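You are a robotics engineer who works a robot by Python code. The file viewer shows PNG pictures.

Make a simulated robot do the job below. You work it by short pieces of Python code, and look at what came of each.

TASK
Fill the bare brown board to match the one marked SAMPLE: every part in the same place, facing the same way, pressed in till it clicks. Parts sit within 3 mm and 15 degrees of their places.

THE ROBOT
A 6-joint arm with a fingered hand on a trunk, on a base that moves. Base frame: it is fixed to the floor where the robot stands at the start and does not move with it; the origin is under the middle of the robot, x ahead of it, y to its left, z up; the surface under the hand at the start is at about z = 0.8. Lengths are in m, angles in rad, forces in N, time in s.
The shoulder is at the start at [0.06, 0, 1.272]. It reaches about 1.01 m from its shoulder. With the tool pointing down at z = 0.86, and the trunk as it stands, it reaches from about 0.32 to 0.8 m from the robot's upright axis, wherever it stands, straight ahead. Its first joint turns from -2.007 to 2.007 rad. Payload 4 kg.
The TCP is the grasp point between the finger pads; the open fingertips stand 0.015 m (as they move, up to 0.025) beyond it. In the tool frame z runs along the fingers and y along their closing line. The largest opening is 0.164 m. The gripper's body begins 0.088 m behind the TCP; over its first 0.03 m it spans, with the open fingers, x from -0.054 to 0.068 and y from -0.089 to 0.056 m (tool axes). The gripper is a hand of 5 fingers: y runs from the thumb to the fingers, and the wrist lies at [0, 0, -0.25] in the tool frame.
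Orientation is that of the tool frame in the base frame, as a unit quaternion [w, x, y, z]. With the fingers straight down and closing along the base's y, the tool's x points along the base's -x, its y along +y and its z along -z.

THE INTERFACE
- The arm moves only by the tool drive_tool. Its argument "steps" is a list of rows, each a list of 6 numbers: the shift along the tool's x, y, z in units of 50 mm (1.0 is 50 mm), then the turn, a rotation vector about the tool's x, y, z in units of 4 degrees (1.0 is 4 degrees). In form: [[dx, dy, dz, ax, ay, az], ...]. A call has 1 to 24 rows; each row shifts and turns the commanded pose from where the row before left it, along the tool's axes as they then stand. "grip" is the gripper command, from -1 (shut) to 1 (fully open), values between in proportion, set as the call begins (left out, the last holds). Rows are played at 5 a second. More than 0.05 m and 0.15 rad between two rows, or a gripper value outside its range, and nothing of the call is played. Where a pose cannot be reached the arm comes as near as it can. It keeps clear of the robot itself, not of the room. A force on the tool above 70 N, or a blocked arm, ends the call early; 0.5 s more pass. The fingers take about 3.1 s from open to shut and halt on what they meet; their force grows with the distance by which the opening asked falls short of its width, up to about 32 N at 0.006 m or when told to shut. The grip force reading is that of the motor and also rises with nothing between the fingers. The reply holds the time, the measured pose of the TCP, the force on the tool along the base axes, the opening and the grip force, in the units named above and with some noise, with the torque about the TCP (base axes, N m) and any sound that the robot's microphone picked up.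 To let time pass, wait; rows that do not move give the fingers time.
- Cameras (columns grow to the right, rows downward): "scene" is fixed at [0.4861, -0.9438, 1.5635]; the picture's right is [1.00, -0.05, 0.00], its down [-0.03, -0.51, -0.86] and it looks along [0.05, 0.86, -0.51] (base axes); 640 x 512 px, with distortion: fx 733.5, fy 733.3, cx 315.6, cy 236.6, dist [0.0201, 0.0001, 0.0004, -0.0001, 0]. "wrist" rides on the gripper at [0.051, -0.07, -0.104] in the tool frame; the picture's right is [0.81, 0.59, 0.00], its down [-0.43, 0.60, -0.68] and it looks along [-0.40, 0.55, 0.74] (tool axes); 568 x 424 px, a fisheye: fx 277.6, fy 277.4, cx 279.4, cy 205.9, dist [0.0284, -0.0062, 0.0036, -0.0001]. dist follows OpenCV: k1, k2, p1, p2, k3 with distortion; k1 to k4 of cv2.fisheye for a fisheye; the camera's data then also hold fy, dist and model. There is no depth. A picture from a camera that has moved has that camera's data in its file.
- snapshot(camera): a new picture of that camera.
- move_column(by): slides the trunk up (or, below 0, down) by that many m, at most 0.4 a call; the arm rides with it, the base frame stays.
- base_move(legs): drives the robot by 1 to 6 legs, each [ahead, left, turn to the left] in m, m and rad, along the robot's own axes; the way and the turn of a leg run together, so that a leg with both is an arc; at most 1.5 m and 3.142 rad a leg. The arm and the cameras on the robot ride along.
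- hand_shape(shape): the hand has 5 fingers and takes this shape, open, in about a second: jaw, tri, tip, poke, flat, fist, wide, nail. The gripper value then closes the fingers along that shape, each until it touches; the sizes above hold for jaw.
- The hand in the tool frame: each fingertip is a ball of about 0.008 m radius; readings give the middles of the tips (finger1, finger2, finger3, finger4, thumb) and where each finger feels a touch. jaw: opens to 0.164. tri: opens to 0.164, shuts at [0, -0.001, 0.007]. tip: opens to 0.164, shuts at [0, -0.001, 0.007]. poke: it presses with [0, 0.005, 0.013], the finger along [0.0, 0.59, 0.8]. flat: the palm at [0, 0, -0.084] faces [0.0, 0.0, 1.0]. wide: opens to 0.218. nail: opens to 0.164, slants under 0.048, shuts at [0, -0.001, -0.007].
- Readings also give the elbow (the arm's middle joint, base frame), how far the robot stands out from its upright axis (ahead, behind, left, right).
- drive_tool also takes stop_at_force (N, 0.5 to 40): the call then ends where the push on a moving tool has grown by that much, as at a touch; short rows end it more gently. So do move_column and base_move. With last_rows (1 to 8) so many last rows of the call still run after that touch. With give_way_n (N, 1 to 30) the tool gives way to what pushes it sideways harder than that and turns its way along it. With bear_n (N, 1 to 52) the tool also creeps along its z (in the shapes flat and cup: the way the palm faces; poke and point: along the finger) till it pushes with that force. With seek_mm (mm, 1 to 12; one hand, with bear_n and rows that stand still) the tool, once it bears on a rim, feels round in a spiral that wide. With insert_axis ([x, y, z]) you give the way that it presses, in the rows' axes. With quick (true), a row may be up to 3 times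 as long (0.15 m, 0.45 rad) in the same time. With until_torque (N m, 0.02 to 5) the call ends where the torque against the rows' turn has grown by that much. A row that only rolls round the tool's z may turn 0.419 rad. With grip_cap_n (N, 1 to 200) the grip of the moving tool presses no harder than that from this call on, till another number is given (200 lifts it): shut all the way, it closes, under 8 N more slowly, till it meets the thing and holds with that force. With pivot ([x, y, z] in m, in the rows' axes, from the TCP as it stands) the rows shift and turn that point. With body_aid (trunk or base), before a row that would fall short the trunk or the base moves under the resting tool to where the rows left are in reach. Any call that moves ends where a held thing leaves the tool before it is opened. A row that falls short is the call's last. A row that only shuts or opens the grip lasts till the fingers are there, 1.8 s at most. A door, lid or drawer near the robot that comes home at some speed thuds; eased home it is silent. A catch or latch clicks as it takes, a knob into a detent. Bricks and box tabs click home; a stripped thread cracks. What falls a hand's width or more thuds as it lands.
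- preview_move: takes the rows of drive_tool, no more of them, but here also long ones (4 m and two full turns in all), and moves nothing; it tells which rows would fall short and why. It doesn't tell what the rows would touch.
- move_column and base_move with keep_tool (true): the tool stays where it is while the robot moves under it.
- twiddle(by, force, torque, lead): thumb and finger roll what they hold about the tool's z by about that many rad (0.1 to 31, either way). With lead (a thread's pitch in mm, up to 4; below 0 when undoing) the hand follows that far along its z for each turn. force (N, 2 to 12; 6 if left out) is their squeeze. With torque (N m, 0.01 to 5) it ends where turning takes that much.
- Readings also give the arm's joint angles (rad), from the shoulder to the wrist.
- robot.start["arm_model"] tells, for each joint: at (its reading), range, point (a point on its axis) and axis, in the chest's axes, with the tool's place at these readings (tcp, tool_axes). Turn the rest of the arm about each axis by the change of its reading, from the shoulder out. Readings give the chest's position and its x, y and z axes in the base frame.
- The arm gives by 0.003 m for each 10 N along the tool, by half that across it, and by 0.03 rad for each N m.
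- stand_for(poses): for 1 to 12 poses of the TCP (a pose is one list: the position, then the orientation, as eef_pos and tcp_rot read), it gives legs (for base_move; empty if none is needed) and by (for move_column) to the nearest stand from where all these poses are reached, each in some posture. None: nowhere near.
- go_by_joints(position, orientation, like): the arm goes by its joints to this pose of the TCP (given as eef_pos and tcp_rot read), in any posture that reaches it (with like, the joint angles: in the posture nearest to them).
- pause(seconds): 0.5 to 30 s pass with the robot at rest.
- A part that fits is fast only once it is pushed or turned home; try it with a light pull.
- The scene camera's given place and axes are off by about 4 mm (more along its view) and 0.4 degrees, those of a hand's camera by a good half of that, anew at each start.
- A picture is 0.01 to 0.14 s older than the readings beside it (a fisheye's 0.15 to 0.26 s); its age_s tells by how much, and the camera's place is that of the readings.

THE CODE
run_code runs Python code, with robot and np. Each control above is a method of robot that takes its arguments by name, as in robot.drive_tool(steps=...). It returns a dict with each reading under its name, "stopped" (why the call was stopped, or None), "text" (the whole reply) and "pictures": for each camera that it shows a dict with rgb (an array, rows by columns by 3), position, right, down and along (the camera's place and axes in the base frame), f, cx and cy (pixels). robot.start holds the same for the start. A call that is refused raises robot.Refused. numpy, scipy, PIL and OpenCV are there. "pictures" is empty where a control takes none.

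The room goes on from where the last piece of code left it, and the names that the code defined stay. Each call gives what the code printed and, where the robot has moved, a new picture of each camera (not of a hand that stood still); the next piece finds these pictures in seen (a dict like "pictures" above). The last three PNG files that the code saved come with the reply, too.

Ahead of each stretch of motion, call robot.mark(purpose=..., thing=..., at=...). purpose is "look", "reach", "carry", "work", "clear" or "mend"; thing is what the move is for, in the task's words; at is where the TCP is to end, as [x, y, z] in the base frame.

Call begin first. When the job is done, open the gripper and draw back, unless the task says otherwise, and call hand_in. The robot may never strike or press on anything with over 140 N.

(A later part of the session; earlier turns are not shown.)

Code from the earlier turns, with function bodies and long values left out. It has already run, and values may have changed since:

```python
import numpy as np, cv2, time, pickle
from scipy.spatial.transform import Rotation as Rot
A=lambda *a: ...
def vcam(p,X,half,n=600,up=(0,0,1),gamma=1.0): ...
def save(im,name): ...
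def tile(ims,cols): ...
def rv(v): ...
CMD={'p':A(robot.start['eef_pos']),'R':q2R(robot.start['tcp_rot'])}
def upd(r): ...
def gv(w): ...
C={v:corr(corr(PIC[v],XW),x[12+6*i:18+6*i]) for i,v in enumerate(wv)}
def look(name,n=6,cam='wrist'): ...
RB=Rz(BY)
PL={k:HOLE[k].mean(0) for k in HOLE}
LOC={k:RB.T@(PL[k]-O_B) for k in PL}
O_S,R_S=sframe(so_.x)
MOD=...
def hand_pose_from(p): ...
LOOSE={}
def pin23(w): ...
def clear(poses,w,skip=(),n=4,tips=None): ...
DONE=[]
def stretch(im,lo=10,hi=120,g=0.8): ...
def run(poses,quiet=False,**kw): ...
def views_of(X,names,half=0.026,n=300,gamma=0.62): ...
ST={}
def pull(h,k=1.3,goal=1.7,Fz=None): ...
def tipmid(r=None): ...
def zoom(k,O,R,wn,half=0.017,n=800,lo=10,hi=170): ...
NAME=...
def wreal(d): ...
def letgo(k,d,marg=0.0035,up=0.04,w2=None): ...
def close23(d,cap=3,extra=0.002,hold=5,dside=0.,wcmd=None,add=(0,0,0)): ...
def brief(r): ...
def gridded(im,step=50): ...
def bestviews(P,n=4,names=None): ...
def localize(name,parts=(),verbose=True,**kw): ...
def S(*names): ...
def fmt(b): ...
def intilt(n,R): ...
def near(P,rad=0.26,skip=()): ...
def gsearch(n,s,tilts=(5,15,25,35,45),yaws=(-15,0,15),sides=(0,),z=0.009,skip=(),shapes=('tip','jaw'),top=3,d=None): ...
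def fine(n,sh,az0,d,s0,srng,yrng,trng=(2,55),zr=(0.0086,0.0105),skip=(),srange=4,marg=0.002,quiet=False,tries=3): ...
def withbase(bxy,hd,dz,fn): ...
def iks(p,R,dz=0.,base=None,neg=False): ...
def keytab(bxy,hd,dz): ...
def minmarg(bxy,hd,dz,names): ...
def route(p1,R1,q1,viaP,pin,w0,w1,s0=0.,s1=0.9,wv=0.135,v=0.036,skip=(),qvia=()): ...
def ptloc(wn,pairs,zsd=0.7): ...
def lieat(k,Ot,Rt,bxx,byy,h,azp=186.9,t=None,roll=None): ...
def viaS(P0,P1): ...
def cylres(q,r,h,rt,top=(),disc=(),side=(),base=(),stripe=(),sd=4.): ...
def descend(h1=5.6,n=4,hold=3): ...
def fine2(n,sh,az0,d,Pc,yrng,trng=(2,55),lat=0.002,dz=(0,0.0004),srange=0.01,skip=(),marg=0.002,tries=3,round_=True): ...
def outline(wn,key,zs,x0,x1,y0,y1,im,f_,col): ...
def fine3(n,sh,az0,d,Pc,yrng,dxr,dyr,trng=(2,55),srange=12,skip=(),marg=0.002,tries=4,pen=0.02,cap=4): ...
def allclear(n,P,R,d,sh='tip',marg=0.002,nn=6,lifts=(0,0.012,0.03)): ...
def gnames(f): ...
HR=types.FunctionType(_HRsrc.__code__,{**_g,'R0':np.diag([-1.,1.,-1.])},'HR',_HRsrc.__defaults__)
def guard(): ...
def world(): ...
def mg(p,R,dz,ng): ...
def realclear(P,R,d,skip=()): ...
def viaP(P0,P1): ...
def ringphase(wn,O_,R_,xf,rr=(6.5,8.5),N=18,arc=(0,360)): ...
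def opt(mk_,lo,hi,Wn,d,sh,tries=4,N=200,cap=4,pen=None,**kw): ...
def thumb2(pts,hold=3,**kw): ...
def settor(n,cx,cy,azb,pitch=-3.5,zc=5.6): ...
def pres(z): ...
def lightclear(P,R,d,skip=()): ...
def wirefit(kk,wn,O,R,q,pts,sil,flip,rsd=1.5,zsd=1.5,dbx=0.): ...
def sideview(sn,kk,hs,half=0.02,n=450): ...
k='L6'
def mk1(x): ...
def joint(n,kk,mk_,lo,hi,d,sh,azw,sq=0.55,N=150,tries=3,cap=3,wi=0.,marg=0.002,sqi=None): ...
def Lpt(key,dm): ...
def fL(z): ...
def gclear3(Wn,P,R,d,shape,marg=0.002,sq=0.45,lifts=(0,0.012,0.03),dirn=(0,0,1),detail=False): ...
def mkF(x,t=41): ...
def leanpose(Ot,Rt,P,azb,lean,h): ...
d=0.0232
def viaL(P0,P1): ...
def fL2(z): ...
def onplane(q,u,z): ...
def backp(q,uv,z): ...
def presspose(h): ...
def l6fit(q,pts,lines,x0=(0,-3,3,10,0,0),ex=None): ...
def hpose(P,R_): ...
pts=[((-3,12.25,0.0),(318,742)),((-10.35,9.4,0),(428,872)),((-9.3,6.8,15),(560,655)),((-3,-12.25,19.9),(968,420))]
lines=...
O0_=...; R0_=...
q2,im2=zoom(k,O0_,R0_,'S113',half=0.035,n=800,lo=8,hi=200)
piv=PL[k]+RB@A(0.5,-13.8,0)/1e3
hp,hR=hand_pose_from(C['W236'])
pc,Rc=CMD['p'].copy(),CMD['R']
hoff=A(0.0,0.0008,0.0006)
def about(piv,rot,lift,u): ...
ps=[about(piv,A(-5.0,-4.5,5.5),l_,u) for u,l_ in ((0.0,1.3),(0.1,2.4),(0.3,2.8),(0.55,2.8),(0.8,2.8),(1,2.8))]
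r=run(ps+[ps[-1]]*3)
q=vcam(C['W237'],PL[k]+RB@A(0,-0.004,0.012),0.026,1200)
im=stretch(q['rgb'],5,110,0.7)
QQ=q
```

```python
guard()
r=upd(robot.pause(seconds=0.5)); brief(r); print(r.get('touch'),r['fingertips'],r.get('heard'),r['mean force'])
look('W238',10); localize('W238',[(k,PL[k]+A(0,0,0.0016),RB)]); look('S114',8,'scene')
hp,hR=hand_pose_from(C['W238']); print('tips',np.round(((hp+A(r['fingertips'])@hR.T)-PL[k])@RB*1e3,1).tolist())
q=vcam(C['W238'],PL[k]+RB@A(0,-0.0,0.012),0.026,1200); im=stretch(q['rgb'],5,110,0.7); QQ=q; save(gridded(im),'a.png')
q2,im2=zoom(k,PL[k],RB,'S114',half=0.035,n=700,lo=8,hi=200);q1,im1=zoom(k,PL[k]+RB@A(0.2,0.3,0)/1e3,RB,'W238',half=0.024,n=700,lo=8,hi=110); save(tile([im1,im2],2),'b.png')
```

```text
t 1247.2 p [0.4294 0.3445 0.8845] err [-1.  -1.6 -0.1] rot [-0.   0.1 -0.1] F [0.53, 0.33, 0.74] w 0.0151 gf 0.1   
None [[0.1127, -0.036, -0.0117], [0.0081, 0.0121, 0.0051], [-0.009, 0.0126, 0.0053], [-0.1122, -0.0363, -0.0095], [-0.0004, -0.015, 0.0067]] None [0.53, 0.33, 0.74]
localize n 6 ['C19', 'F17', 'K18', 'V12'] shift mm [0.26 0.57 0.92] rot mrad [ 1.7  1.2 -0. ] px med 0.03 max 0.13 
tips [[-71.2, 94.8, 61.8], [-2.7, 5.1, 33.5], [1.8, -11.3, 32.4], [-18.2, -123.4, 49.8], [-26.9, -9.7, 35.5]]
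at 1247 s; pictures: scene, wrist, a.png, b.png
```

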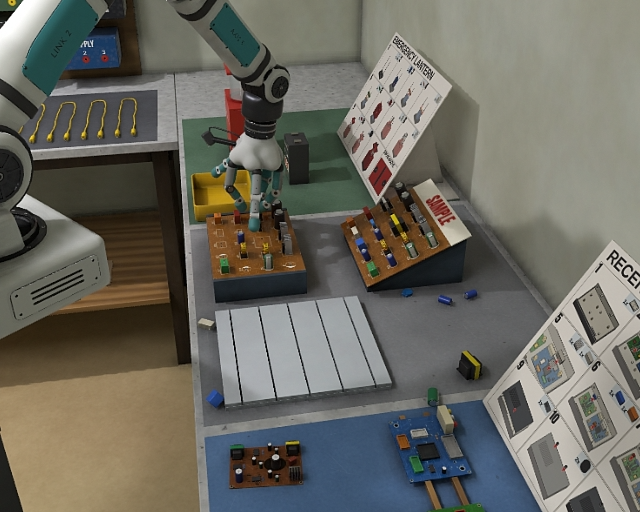

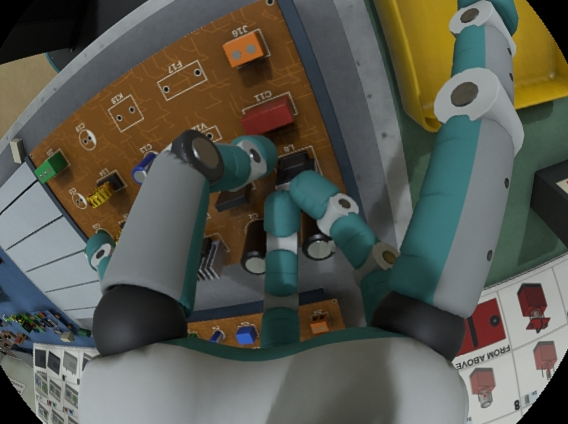

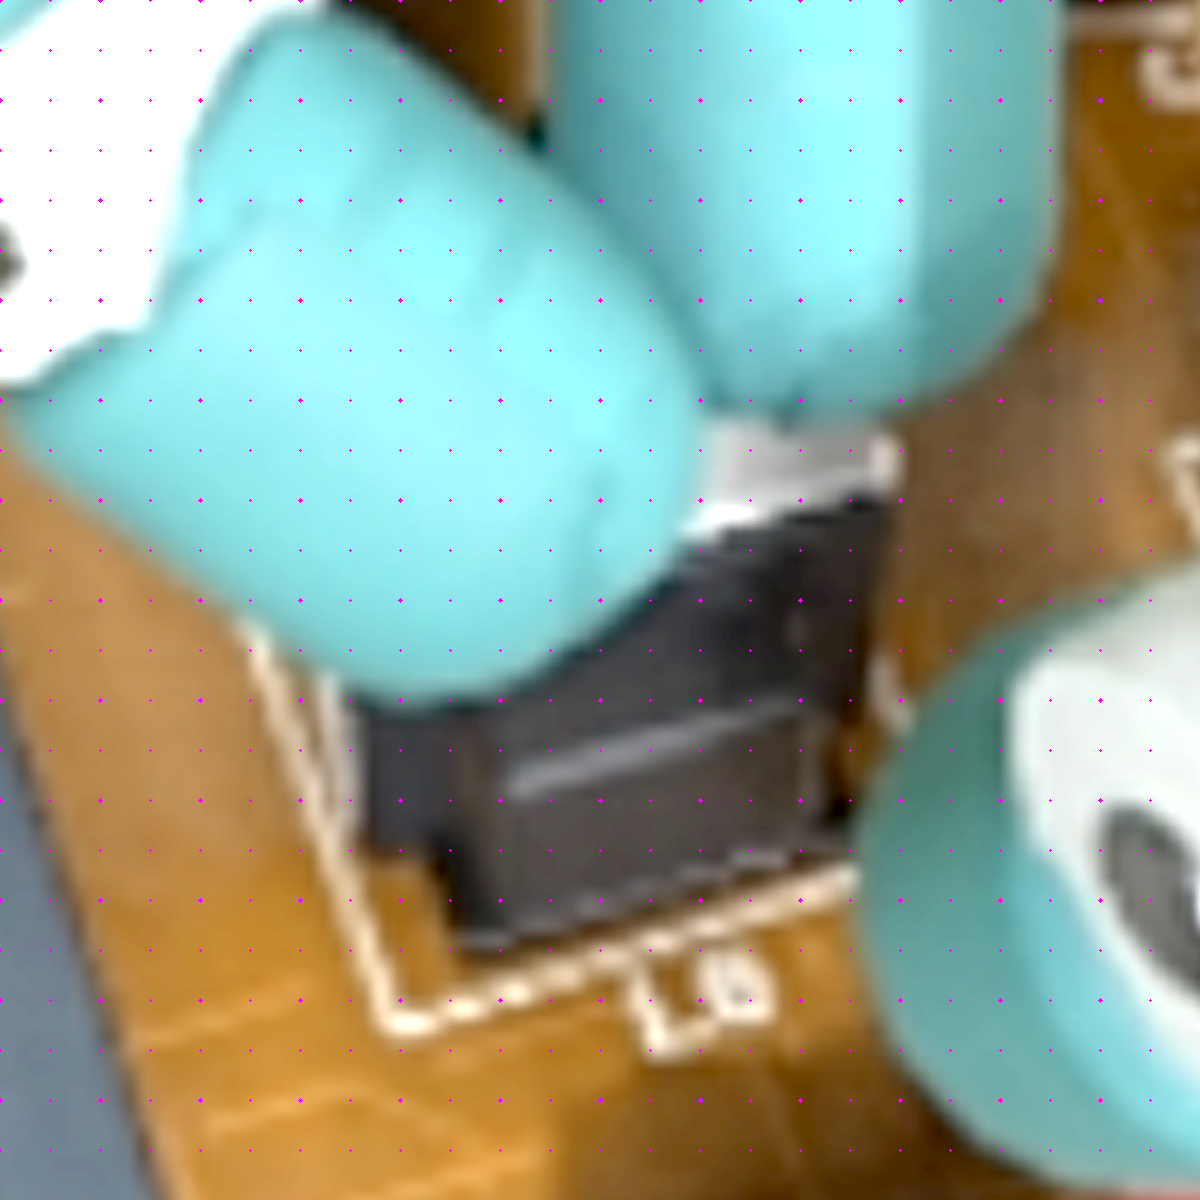

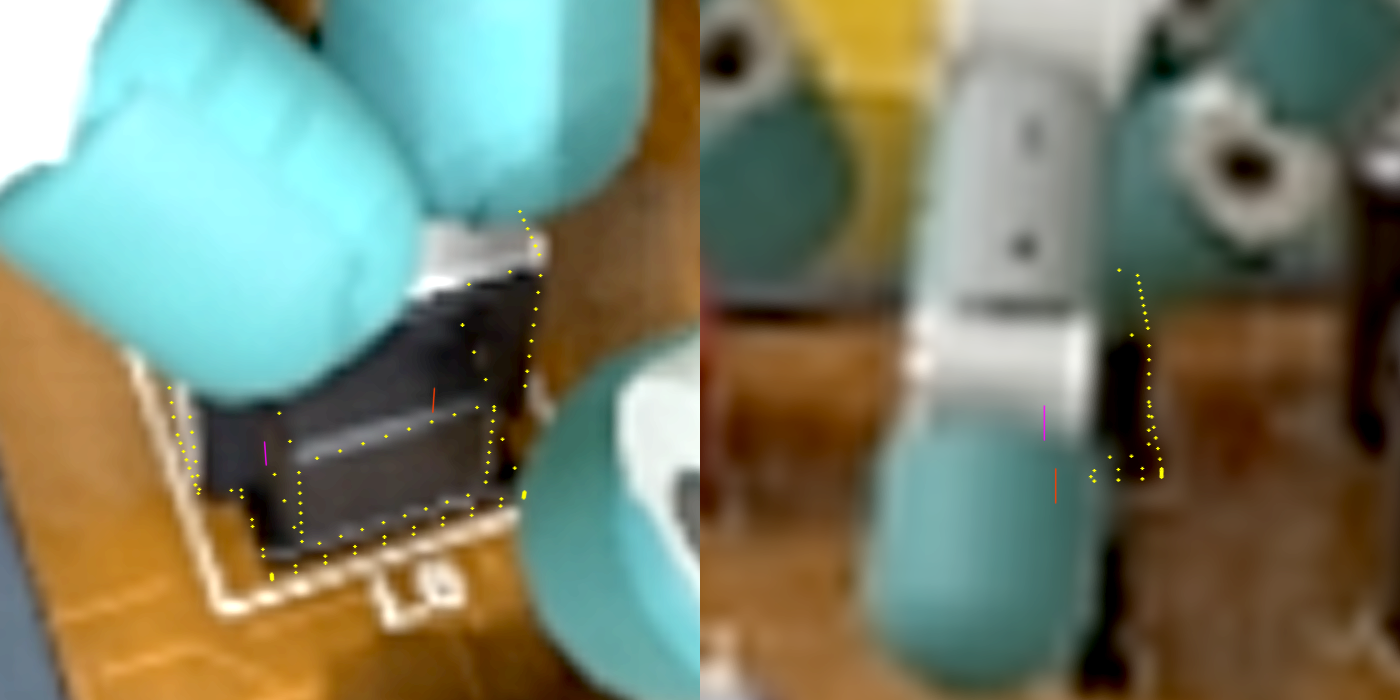

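```python
guard()
hoff=hp-CMD['p']; pin_=tipmid(); Rc=CMD['R']; Pn=hp+Rc@pin_
Rn=rv(RB@A(0,np.radians(3),0))@rv(RB@A(0,0,np.radians(-7)))@rv(RB@A(np.radians(-3.5),0,0))@Rc
ps=[]
for u,h in ((0.3,33.9),(0.7,34.0),(1,33.6)):
    Ru=rv(Rot.from_matrix(Rn@Rc.T).as_rotvec()*u)@Rc; P_=Pn+(PL[k]+RB@A(0.6,0.3,0)/1e3-Pn)*u; P_[2]=PL[k][2]+h/1e3; ps.append(hpose(P_,Ru))
Pg=PL[k]+RB@A(0.6,0.3,0)/1e3
ps+=[hpose(Pg+A(0,0,h/1e3),Rn) for h in (32.5,31.5,30.5,29.5,28.5,27.6)]
print(clear([ps[-1]],0.015,skip=('L6',),n=3))
robot.mark(purpose='work',thing=NAME[k],at=list(ps[-1][0]))
r=run(ps+[ps[-1]]*3); print(r.get('touch'),r['mean force'],r.get('heard'))
```

```text
[(7.3, 'bC11', 'th.n', 0), (7.8, 'bC1', 'f3.1', 0), (11.7, 'bC2', 'f3.1', 0)]
t 1250.1 p [0.4314 0.3503 0.8838] err [ 0.4 -1.1  3.9] rot [ 0.3 -0.6  0.1] F [1.23, -0.57, 8.49] w 0.0143 gf 0.0   {2: [4.1, 12.6, 15.6], 3: [-4.4, 13.0, 14.9]}
[None, [0.0041, 0.0126, 0.0156], [-0.0044, 0.013, 0.0149], None, None] [1.23, -0.57, 8.49] None
at 1250 s; pictures: scene, wrist
```

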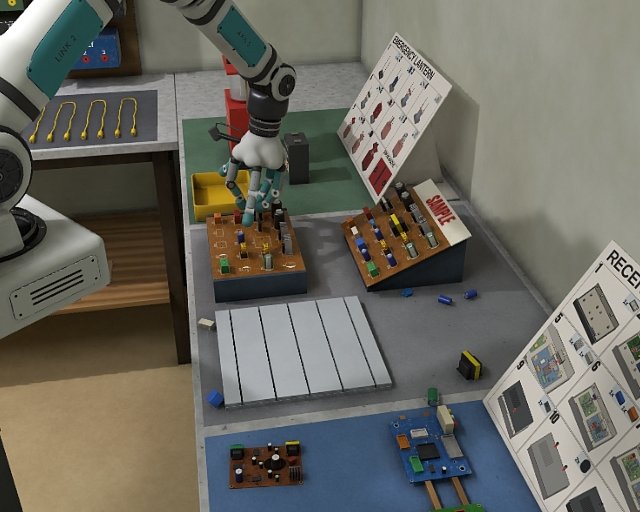

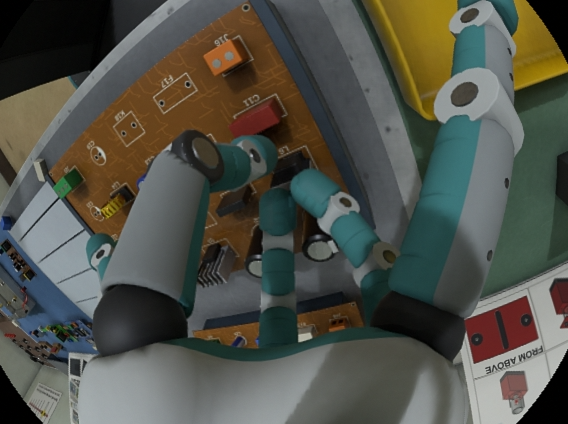

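```python
guard()
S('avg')
look('W239',10); localize('W239',[(k,PL[k],RB)]); look('S115',8,'scene')
hp,hR=hand_pose_from(C['W239']); print('tips',np.round(((hp+A(r['fingertips'])@hR.T)-PL[k])@RB*1e3,1).tolist()); print('touch',np.round(((hp+A([t for t in r['touch'] if t])@hR.T)-PL[k])@RB*1e3,1).tolist())
q=vcam(C['W239'],PL[k]+RB@A(-0.003,0.003,0.006),0.02,1200); im=stretch(q['rgb'],5,110,0.7); QQ=q; save(gridded(im),'a.png')
q2,im2=zoom(k,PL[k],RB,'S115',half=0.035,n=700,lo=8,hi=200);q1,im1=zoom(k,PL[k]+RB@A(0.2,0.3,0)/1e3,RB,'W239',half=0.024,n=700,lo=8,hi=110); save(tile([im1,im2],2),'b.png')
```

```text
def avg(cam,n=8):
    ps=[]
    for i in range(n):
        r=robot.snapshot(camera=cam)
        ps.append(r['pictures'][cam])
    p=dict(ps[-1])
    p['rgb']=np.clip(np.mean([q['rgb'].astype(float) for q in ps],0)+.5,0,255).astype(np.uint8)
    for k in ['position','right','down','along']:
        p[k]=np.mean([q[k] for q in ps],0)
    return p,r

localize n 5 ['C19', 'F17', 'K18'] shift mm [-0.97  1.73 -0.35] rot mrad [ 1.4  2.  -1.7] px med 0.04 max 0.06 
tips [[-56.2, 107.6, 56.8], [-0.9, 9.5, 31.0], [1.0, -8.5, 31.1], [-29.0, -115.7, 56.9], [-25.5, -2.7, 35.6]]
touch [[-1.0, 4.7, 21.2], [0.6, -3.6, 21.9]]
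at 1250 s; pictures: a.png, b.png
```

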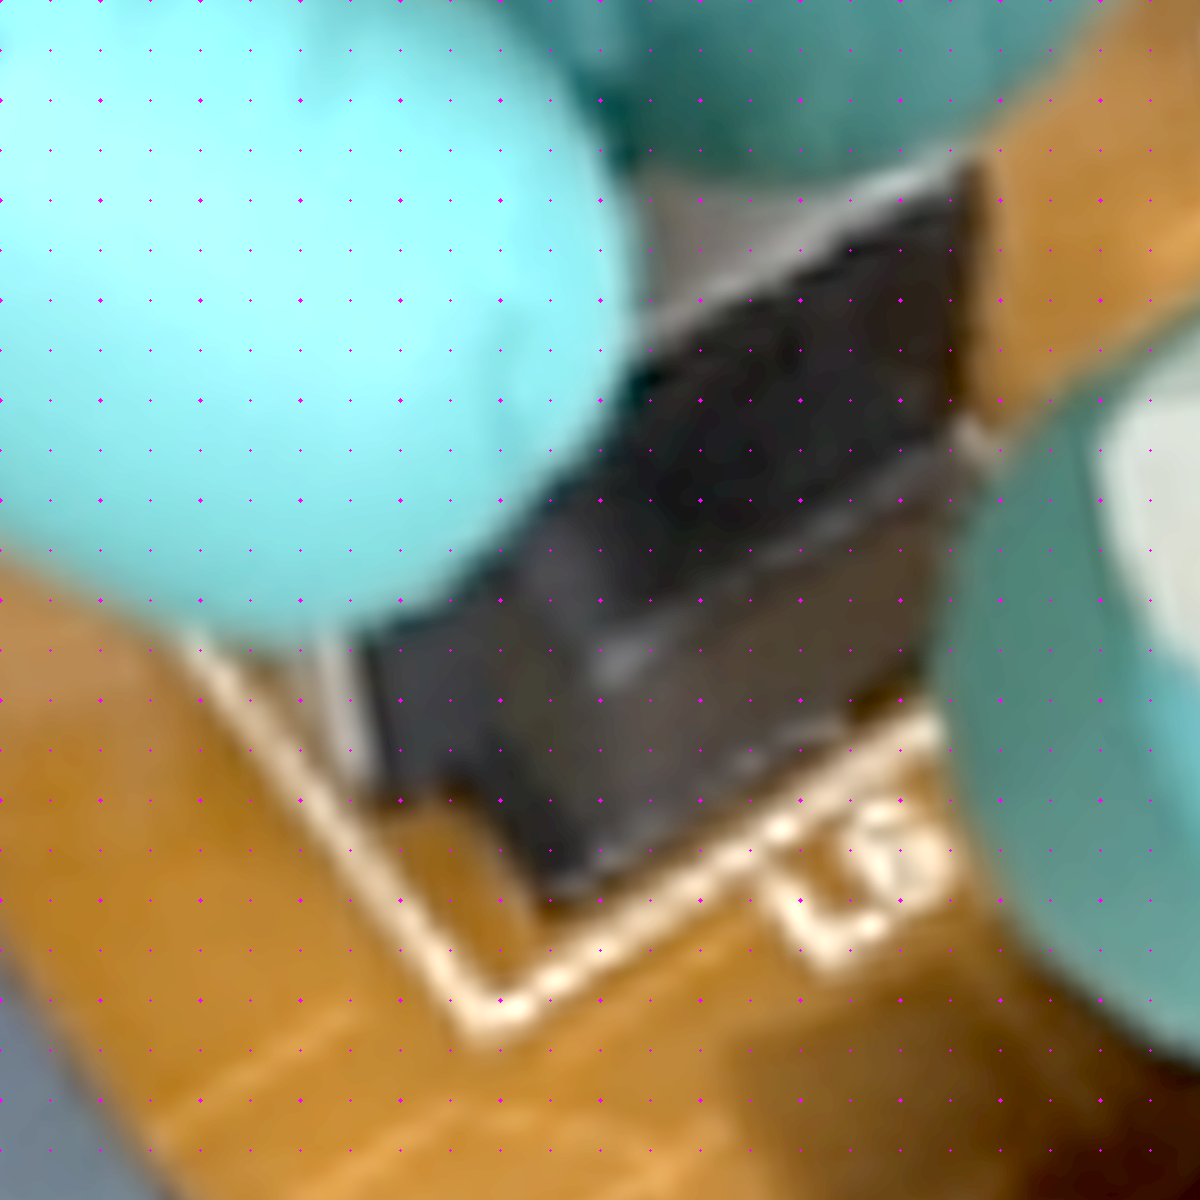

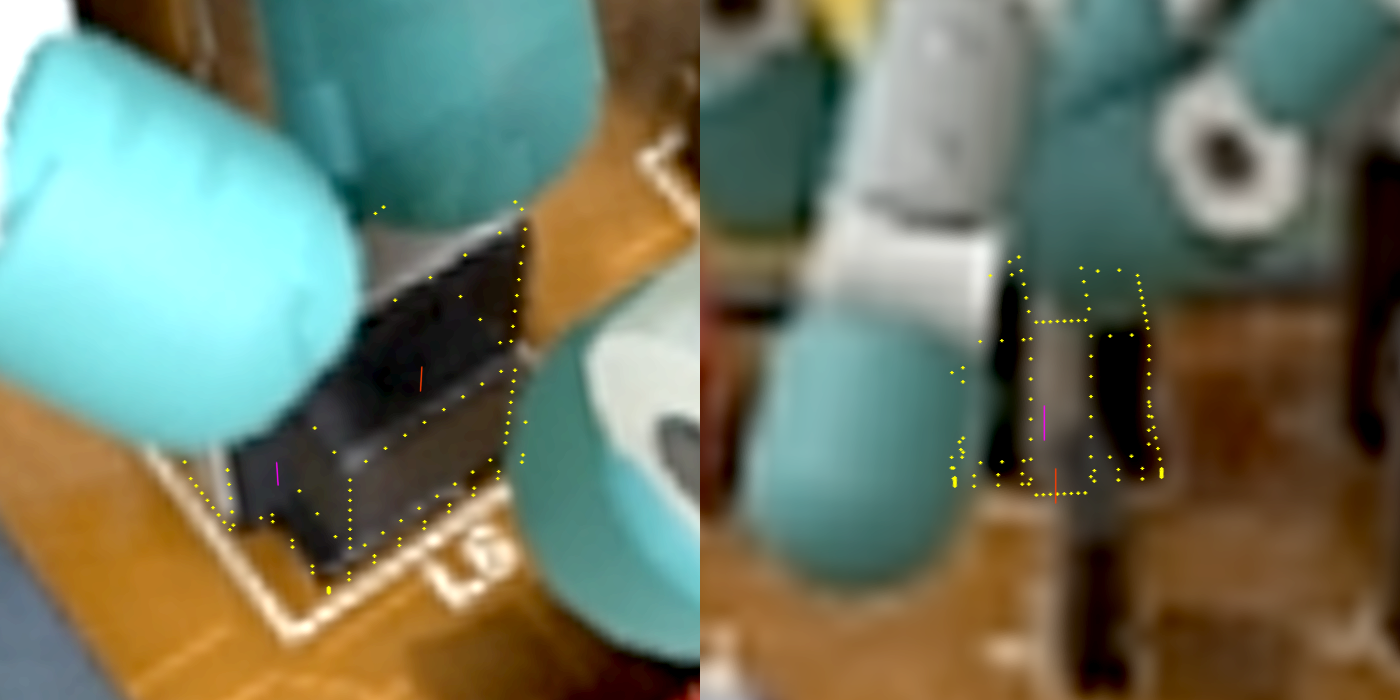

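```python
guard()
print('silk',np.round((backp(QQ,[(487,1028),(195,650),(930,728)],PL[k][2])-PL[k])@RB*1e3,2).tolist())
for z_ in (0,1,2): print(z_,np.round((backp(QQ,[(370,812),(552,925)],PL[k][2]+z_/1e3)-PL[k])@RB*1e3,2).tolist())
MOD['L6']['g']=[('b',-3.0,3.0,-12.25,12.25,0.0,21.2),('b',-9.3,9.3,-6.8,6.8,2.4,16.2),('b',-10.35,10.35,-9.4,9.4,1.2,2.4)]
wo=wreal(d+0.004)
for tilt_,side_ in ((12.5,-2),(12.5,0),(10,-2),(10,0)):
    Rg=HR(8.0,tilt_,side_)
    for s_ in (18,19.5):
        Pg=PL[k]+A(0,0,s_/1e3)
        print(tilt_,side_,s_,np.round(RB.T@Rg[:,2],2),clear([(Pg-Rg@pin23(wo),Rg)],wo,skip=('L6',),n=3),lightclear(Pg,Rg,d,skip=('L6',))[:2])
print(np.round(RB.T@CMD['R'],2))
```

```text
silk [[-11.27, 13.63, 0.0], [5.97, 13.73, 0.0], [-11.26, -4.99, 0.0]]
0 [[-2.56, 12.32, 0.0], [-9.55, 9.73, 0.0]]
1 [[-2.94, 12.53, 1.0], [-9.88, 9.96, 1.0]]
2 [[-3.32, 12.74, 2.0], [-10.22, 10.19, 2.0]]
12.5 -2 18 [-0.22 -0.04 -0.98] [(2.8, 'bD7', 'f3.0', 0), (5.9, 'bC2', 'f3.1', 0), (8.4, 'board', 'f2.n', 0)] [(2.7, 'bC11', 'th.0', 0), (4.2, 'bD7', 'f3.0', 0)]
12.5 -2 19.5 [-0.22 -0.04 -0.98] [(3.4, 'bD7', 'f3.0', 0), (6.7, 'bC2', 'f3.1', 0), (9.9, 'board', 'f2.n', 0)] [(4.1, 'bC11', 'th.n', 0), (4.8, 'bD7', 'f3.0', 0)]
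12.5 0 18 [-0.22 -0.   -0.98] [(2.3, 'bD7', 'f3.0', 0), (5.2, 'bC2', 'f3.1', 0), (9.0, 'board', 'f2.n', 0)] [(2.7, 'bC11', 'th.0', 0), (3.8, 'bC2', 'f3.1', 0)]
12.5 0 19.5 [-0.22 -0.   -0.98] [(2.9, 'bD7', 'f3.0', 0), (5.9, 'bC2', 'f3.1', 0), (10.5, 'board', 'f2.n', 0)] [(4.1, 'bC11', 'th.n', 0), (4.3, 'bD7', 'f3.0', 0)]
10 -2 18 [-0.17 -0.04 -0.98] [(2.8, 'bD7', 'f3.0', 0), (7.0, 'bC2', 'f3.1', 0), (8.4, 'board', 'f2.n', 0)] [(0.8, 'bC11', 'th.0', 0), (4.2, 'bD7', 'f3.0', 0)]
10 -2 19.5 [-0.17 -0.04 -0.98] [(3.5, 'bD7', 'f3.0', 0), (7.8, 'bC2', 'f3.1', 0), (9.9, 'board', 'f2.n', 0)] [(2.3, 'bC11', 'th.0', 0), (4.8, 'bD7', 'f3.0', 0)]
10 0 18 [-0.17 -0.   -0.98] [(2.4, 'bD7', 'f3.0', 0), (6.3, 'bC2', 'f3.1', 0), (9.0, 'board', 'f2.n', 0)] [(0.8, 'bC11', 'th.0', 0), (3.8, 'bD7', 'f3.0', 0)]
10 0 19.5 [-0.17 -0.   -0.98] [(3.0, 'bD7', 'f3.0', 0), (7.0, 'bC2', 'f3.1', 0), (10.3, 'bJ16', 'th.0', 0)] [(2.3, 'bC11', 'th.0', 0), (4.3, 'bD7', 'f3.0', 0)]
[[-0.12  0.97 -0.21]
 [ 0.99  0.12 -0.04]
 [-0.01 -0.21 -0.98]]
at 1250 s; pictures: none, as the robot has not moved
```

```python
guard()
pc,Rc=CMD['p'].copy(),CMD['R']
ps=[(pc-A(0,0,h/1e3),Rc) for h in (0.8,1.6,2.4)]
robot.mark(purpose='work',thing=NAME[k],at=list(ps[-1][0]))
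r=run(ps+[ps[-1]]*2); print(r.get('touch'),r['mean force'],r.get('heard'))
```

```text
t 1251.6 p [0.4315 0.3506 0.8834] err [ 0.5 -0.8  5.9] rot [ 0.3 -0.6  0.1] F [0.56, -1.99, 14.02] w 0.0148 gf 0.0   {2: [3.7, 12.0, 15.4], 3: [-4.0, 13.3, 16.0]}
[None, [0.0037, 0.012, 0.0154], [-0.004, 0.0133, 0.016], None, None] [0.56, -1.99, 14.02] None
at 1252 s; pictures: scene, wrist
```

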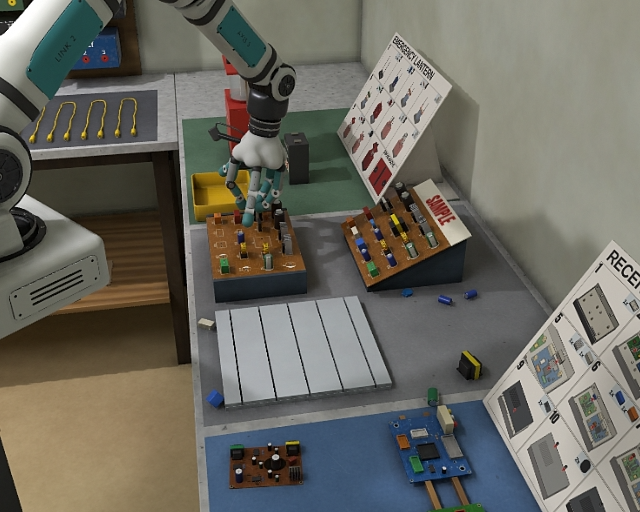

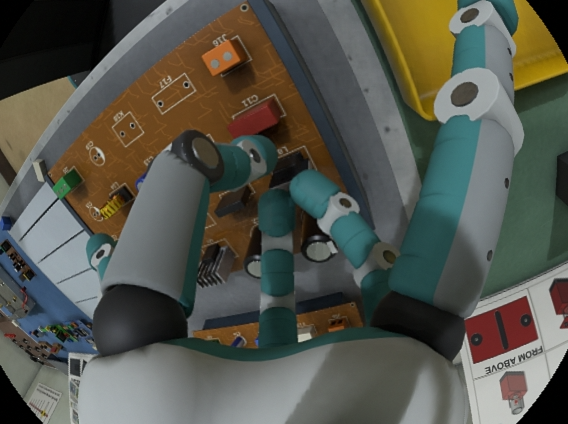

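```python
guard()
pc,Rc=CMD['p'].copy(),CMD['R']; hoff=A(-0.0002,0.0006,0.0003)
Rg=HR(8.5,12.5,-1.5); Pg=PL[k]+RB@A(0.3,0.3,18.5)/1e3; pg=Pg-Rg@pin23(wo)-hoff
robot.mark(purpose='work',thing=NAME[k],at=list(pg))
r=run([(pc+A(0,0,h/1e3),Rc) for h in (4,8.5)])
p1=pc+A(0,0,0.0095); ps=[]
for u,v in ((0.15,0),(0.45,0),(0.75,0.05),(1,0.25),(1,0.65),(1,1)):
    P_=p1+(pg-p1)*A(u,u,0); P_[2]=p1[2]+(pg[2]-p1[2])*v+(0.0025*u if v<0.3 else 0); ps.append((P_,rv(Rot.from_matrix(Rg@Rc.T).as_rotvec()*u)@Rc))
print([np.round(RB.T@(p_+R_@pin23(min(wo,0.015+0.0105*(i+1)))-PL[k])*1e3,1).tolist() for i,(p_,R_) in enumerate(ps)])
r=run(ps+[ps[-1]]*2,grip=gv(wo),stop_at_force=4); print(r['stopped'],r.get('touch'),r.get('heard'))
look('W240',6); localize('W240',[(k,PL[k],RB)]); hp,hR=hand_pose_from(C['W240']); print('tips',np.round(((hp+A(r['fingertips'])@hR.T)-PL[k])@RB*1e3,1).tolist())
q1,im1=zoom(k,PL[k]+RB@A(0.2,0.3,0)/1e3,RB,'W240',half=0.024,n=800,lo=8,hi=110); save(im1,'a.png')
```

```text
t 1252.5 p [0.4299 0.3491 0.8866] err [-1.1 -2.3  0.6] rot [ 0.  -0.2  0.1] F [-1.1, -0.9, 4.9] w 0.0134 gf 0.1   {2: [5.5, 17.5, 18.4], 3: [-5.3, 17.9, 17.0]}
[[1.9, 0.9, 32.5], [1.7, 0.7, 32.3], [1.6, 0.2, 31.6], [0.4, -0.3, 29.3], [0.4, -0.3, 22.2], [0.4, -0.3, 18.2]]
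t 1254.3 p [0.4147 0.3482 0.8737] err [-2.  -1.1 -1.8] rot [ 0.2 -0.3  0.3] F [0.26, -0.1, 0.21] w 0.0521 gf 0.1   
None None None
localize n 4 ['T8', 'V12'] shift mm [ 1.14 -0.14 -0.19] rot mrad [ 0.3 -1.8 -4. ] px med 0.13 max 0.45 
tips [[-62.6, 111.4, 46.4], [-0.3, 20.6, 17.8], [1.9, -18.8, 16.9], [-53.9, -113.3, 49.8], [-59.0, -1.7, 30.1]]
at 1254 s; pictures: scene, wrist, a.png
```

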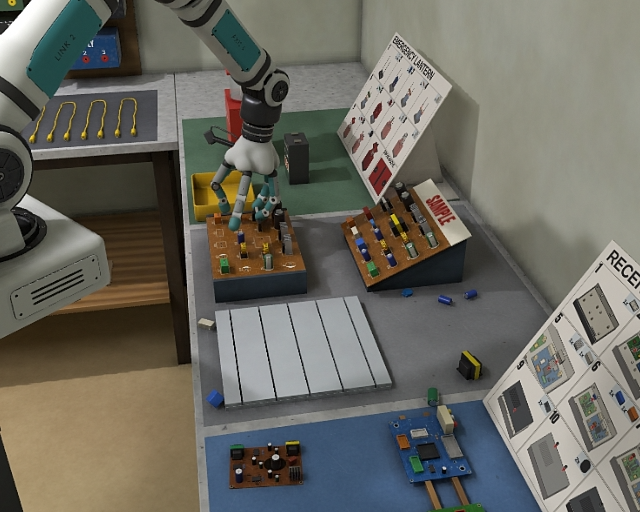

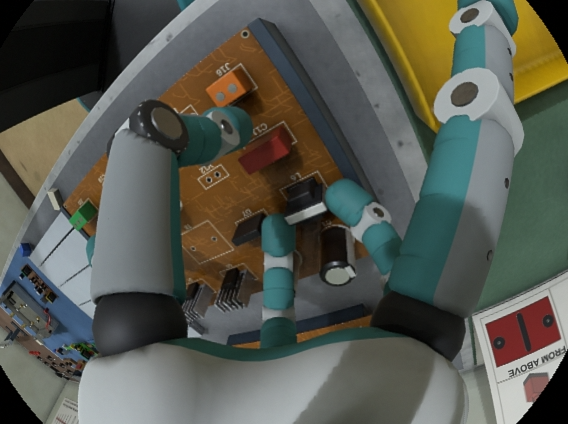

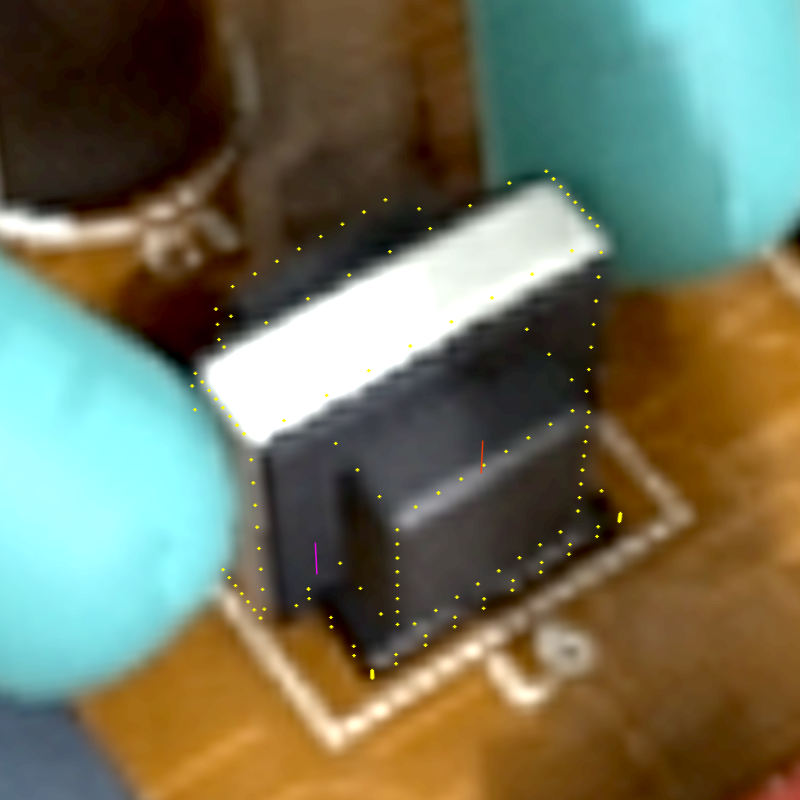

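```python
guard()
r=close23(d,cap=3.5,extra=0.003,add=A(0,0,0.0016)+RB@A(0,-0.0005,0)); print(r.get('touch'),r.get('mean force'),r.get('heard'))
ST['zero']=(CMD['p'].copy(),CMD['R'].copy()); ST['Fz']=0
if sum(1 for t in r['touch'] if t)==2: print(pull(1.2,1.2))
```

```text
t 1256.1 p [0.4205 0.3489 0.8761] err [-1.9 -0.8  0.2] rot [ 0.2 -0.3  0.3] F [0.6, 0.4, -0.5] w 0.0377 gf 3.7   {2: [13.2, 22.2, 6.8], 3: [-10.2, 20.5, 5.8]}
  tips [[18.9, 23.1, 7.1], [-18.0, 19.9, 7.3], [-0.1, -22.1, 5.5]]
[None, [0.0132, 0.0222, 0.0068], [-0.0102, 0.0205, 0.0058], None, None] None None
t 1257.1 p [0.422  0.3478 0.8756] err [-0.4 -1.9 -1.5] rot [ 0.3 -0.2  0.3] F [0.51, -0.27, -1.98] w 0.0379 gf 4.0   {2: [12.6, 21.7, 7.0], 3: [-11.9, 21.4, 7.4]}
  holds at 2.0 N
True
at 1257 s; pictures: scene, wrist
```

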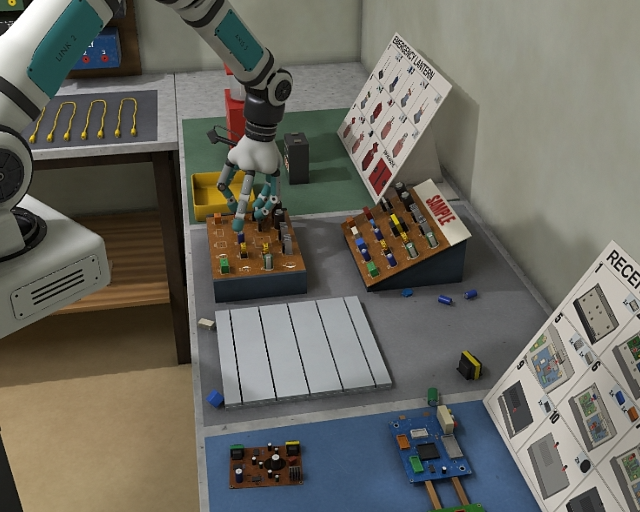

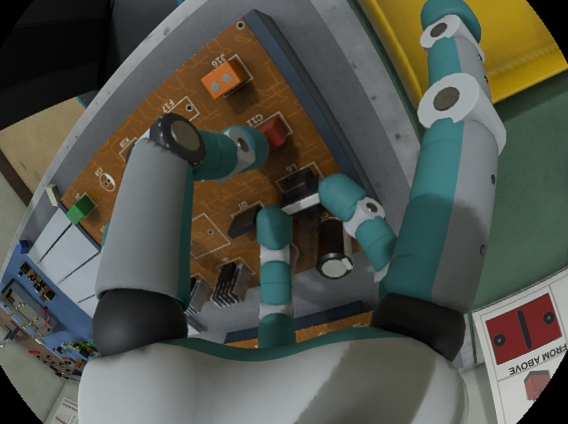

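```python
guard()
r=letgo(k,d,marg=0.002,up=0.045); print(DONE,r.get('heard'))
def avg(cam,n=8):
    ps=[]
    for i in range(n):
        r=robot.snapshot(camera=cam); ps.append(r['pictures'][cam])
        if r.get('heard'): print('!!! heard in snapshot',r['heard'])
    p=dict(ps[-1])
    p['rgb']=np.clip(np.mean([q['rgb'].astype(float) for q in ps],0)+.5,0,255).astype(np.uint8)
    for k_ in ['position','right','down','along']: p[k_]=np.mean([q[k_] for q in ps],0)
    return p,r
look('W241',8); localize('W241',[]); look('S116',12,'scene')
print(LOOSE['T8']); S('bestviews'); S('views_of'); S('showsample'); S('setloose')
```

```text
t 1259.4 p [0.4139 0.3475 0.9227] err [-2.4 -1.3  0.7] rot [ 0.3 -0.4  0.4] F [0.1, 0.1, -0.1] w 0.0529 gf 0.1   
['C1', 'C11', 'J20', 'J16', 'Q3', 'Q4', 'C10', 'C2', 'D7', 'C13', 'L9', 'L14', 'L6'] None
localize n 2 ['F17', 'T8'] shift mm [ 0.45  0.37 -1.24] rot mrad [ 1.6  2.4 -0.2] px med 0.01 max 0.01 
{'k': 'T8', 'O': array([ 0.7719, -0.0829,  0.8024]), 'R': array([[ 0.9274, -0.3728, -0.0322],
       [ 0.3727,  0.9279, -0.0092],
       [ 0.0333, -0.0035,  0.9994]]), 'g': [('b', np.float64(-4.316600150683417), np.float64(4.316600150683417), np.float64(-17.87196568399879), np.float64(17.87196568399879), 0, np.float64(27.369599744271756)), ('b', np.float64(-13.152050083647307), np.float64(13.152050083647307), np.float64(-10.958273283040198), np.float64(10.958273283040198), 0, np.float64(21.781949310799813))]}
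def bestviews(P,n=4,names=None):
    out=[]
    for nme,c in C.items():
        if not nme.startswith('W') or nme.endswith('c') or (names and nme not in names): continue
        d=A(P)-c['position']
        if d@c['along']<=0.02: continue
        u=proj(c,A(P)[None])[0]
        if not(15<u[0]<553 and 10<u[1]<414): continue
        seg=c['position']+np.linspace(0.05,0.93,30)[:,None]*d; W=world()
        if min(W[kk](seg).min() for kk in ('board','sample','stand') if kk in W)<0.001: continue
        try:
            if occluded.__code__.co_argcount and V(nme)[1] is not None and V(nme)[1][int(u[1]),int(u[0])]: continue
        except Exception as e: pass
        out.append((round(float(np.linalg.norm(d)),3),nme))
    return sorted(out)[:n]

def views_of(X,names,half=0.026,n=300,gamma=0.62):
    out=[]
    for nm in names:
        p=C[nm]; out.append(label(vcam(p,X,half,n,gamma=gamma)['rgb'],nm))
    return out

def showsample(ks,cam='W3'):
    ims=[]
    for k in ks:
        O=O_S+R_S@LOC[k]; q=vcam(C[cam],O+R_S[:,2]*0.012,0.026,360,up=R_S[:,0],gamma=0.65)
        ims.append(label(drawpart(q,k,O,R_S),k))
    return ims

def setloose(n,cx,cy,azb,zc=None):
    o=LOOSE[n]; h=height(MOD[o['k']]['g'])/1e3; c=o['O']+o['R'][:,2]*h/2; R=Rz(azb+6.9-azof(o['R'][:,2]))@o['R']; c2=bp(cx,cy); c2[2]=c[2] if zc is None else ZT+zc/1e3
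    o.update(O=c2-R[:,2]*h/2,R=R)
at 1259 s; pictures: scene, wrist
```

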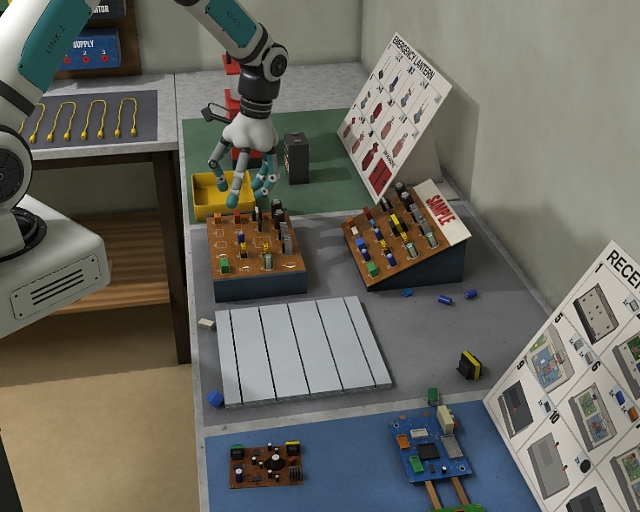

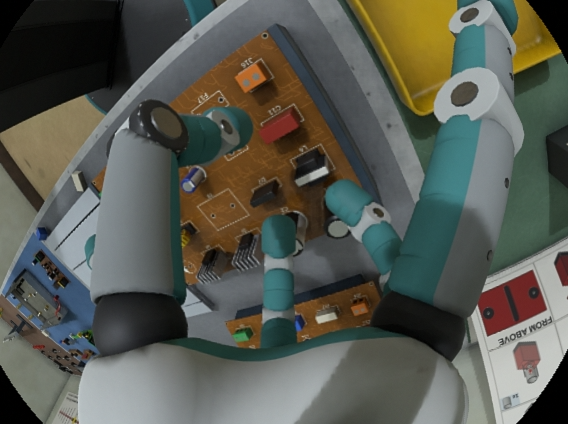

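```python
guard()
o=LOOSE['T8']; X=o['O']+A(0,0,0.014); bv=bestviews(X,10); print(bv)
ims=views_of(X,[n for _,n in bv[:7]]+['S116'],half=0.035,n=450)
save(tile(ims,4),'a.png')
Xs=O_S+R_S@LOC['T8']+R_S[:,2]*0.014; bs=bestviews(Xs+R_S[:,2]*0.015,8); print(bs)
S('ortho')
q=vcam(C['W241'],PL['T8'],0.03,600); save(tile([stretch(q['rgb'],10,170,0.8)]+views_of(Xs,[n for _,n in bs[:2]],half=0.035,n=600),3),'b.png'); QQ=q
```

```text
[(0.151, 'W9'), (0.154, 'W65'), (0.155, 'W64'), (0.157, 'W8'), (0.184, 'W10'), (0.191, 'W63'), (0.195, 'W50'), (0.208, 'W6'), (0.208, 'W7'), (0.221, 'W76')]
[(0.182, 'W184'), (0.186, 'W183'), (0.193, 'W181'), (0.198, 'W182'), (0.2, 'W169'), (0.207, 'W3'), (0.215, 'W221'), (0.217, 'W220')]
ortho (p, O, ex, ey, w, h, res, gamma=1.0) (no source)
at 1259 s; pictures: a.png, b.png
```

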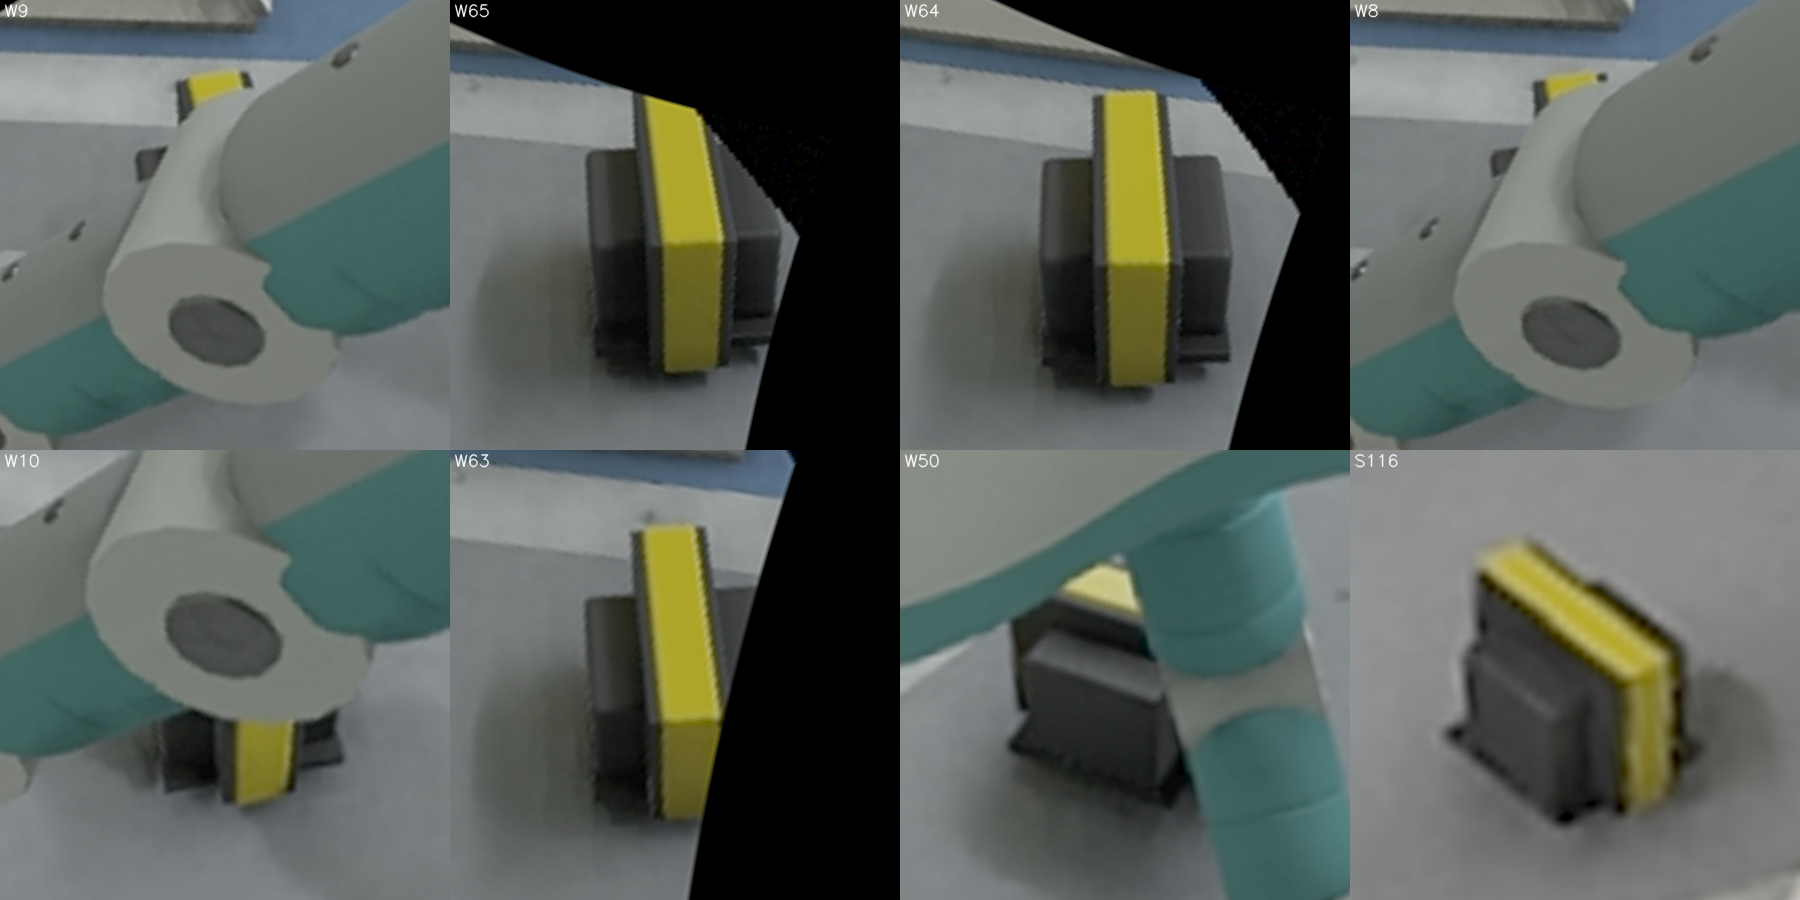

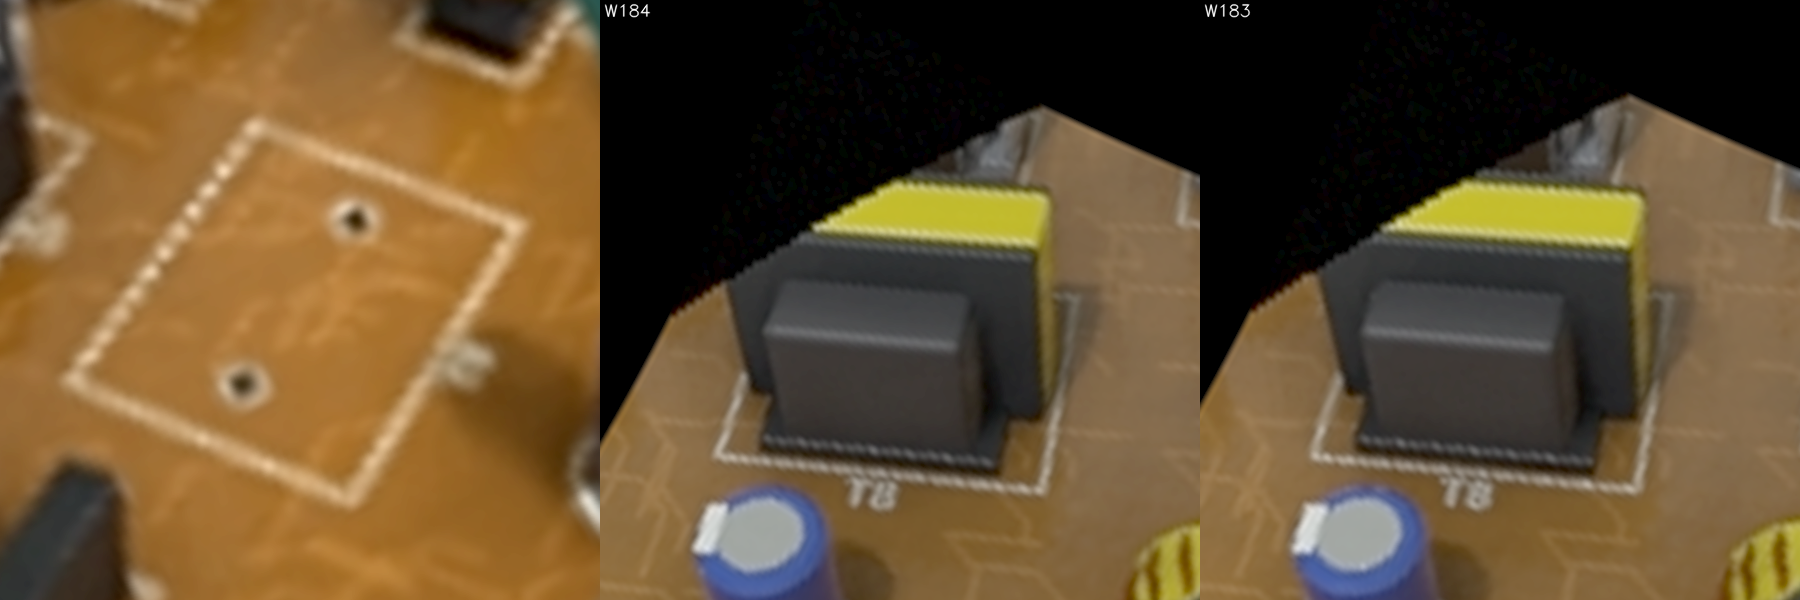

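```python
guard()
print(np.round((backp(QQ,[(253,125),(523,225),(350,502),(72,378),(355,218),(243,384)],PL['T8'][2])-PL['T8'])@RB*1e3,2).tolist())
QA=vcam(C['W184'],Xs,0.027,900); QB=vcam(C['W64'],X,0.027,900); QC=vcam(C['W50'],X,0.027,900); QD=vcam(C['S116'],X,0.03,900)
save(tile([gridded(stretch(q_['rgb'],5,150,0.7)) for q_ in (QA,QB,QC,QD)],2),'a.png')
```

```text
[[15.39, -19.07, 0.0], [-15.82, -19.31, 0.0], [-15.5, 19.71, 0.0], [15.16, 18.99, 0.0], [-0.09, -12.26, 0.0], [-0.0, 12.0, 0.0]]
at 1259 s; pictures: a.png
```

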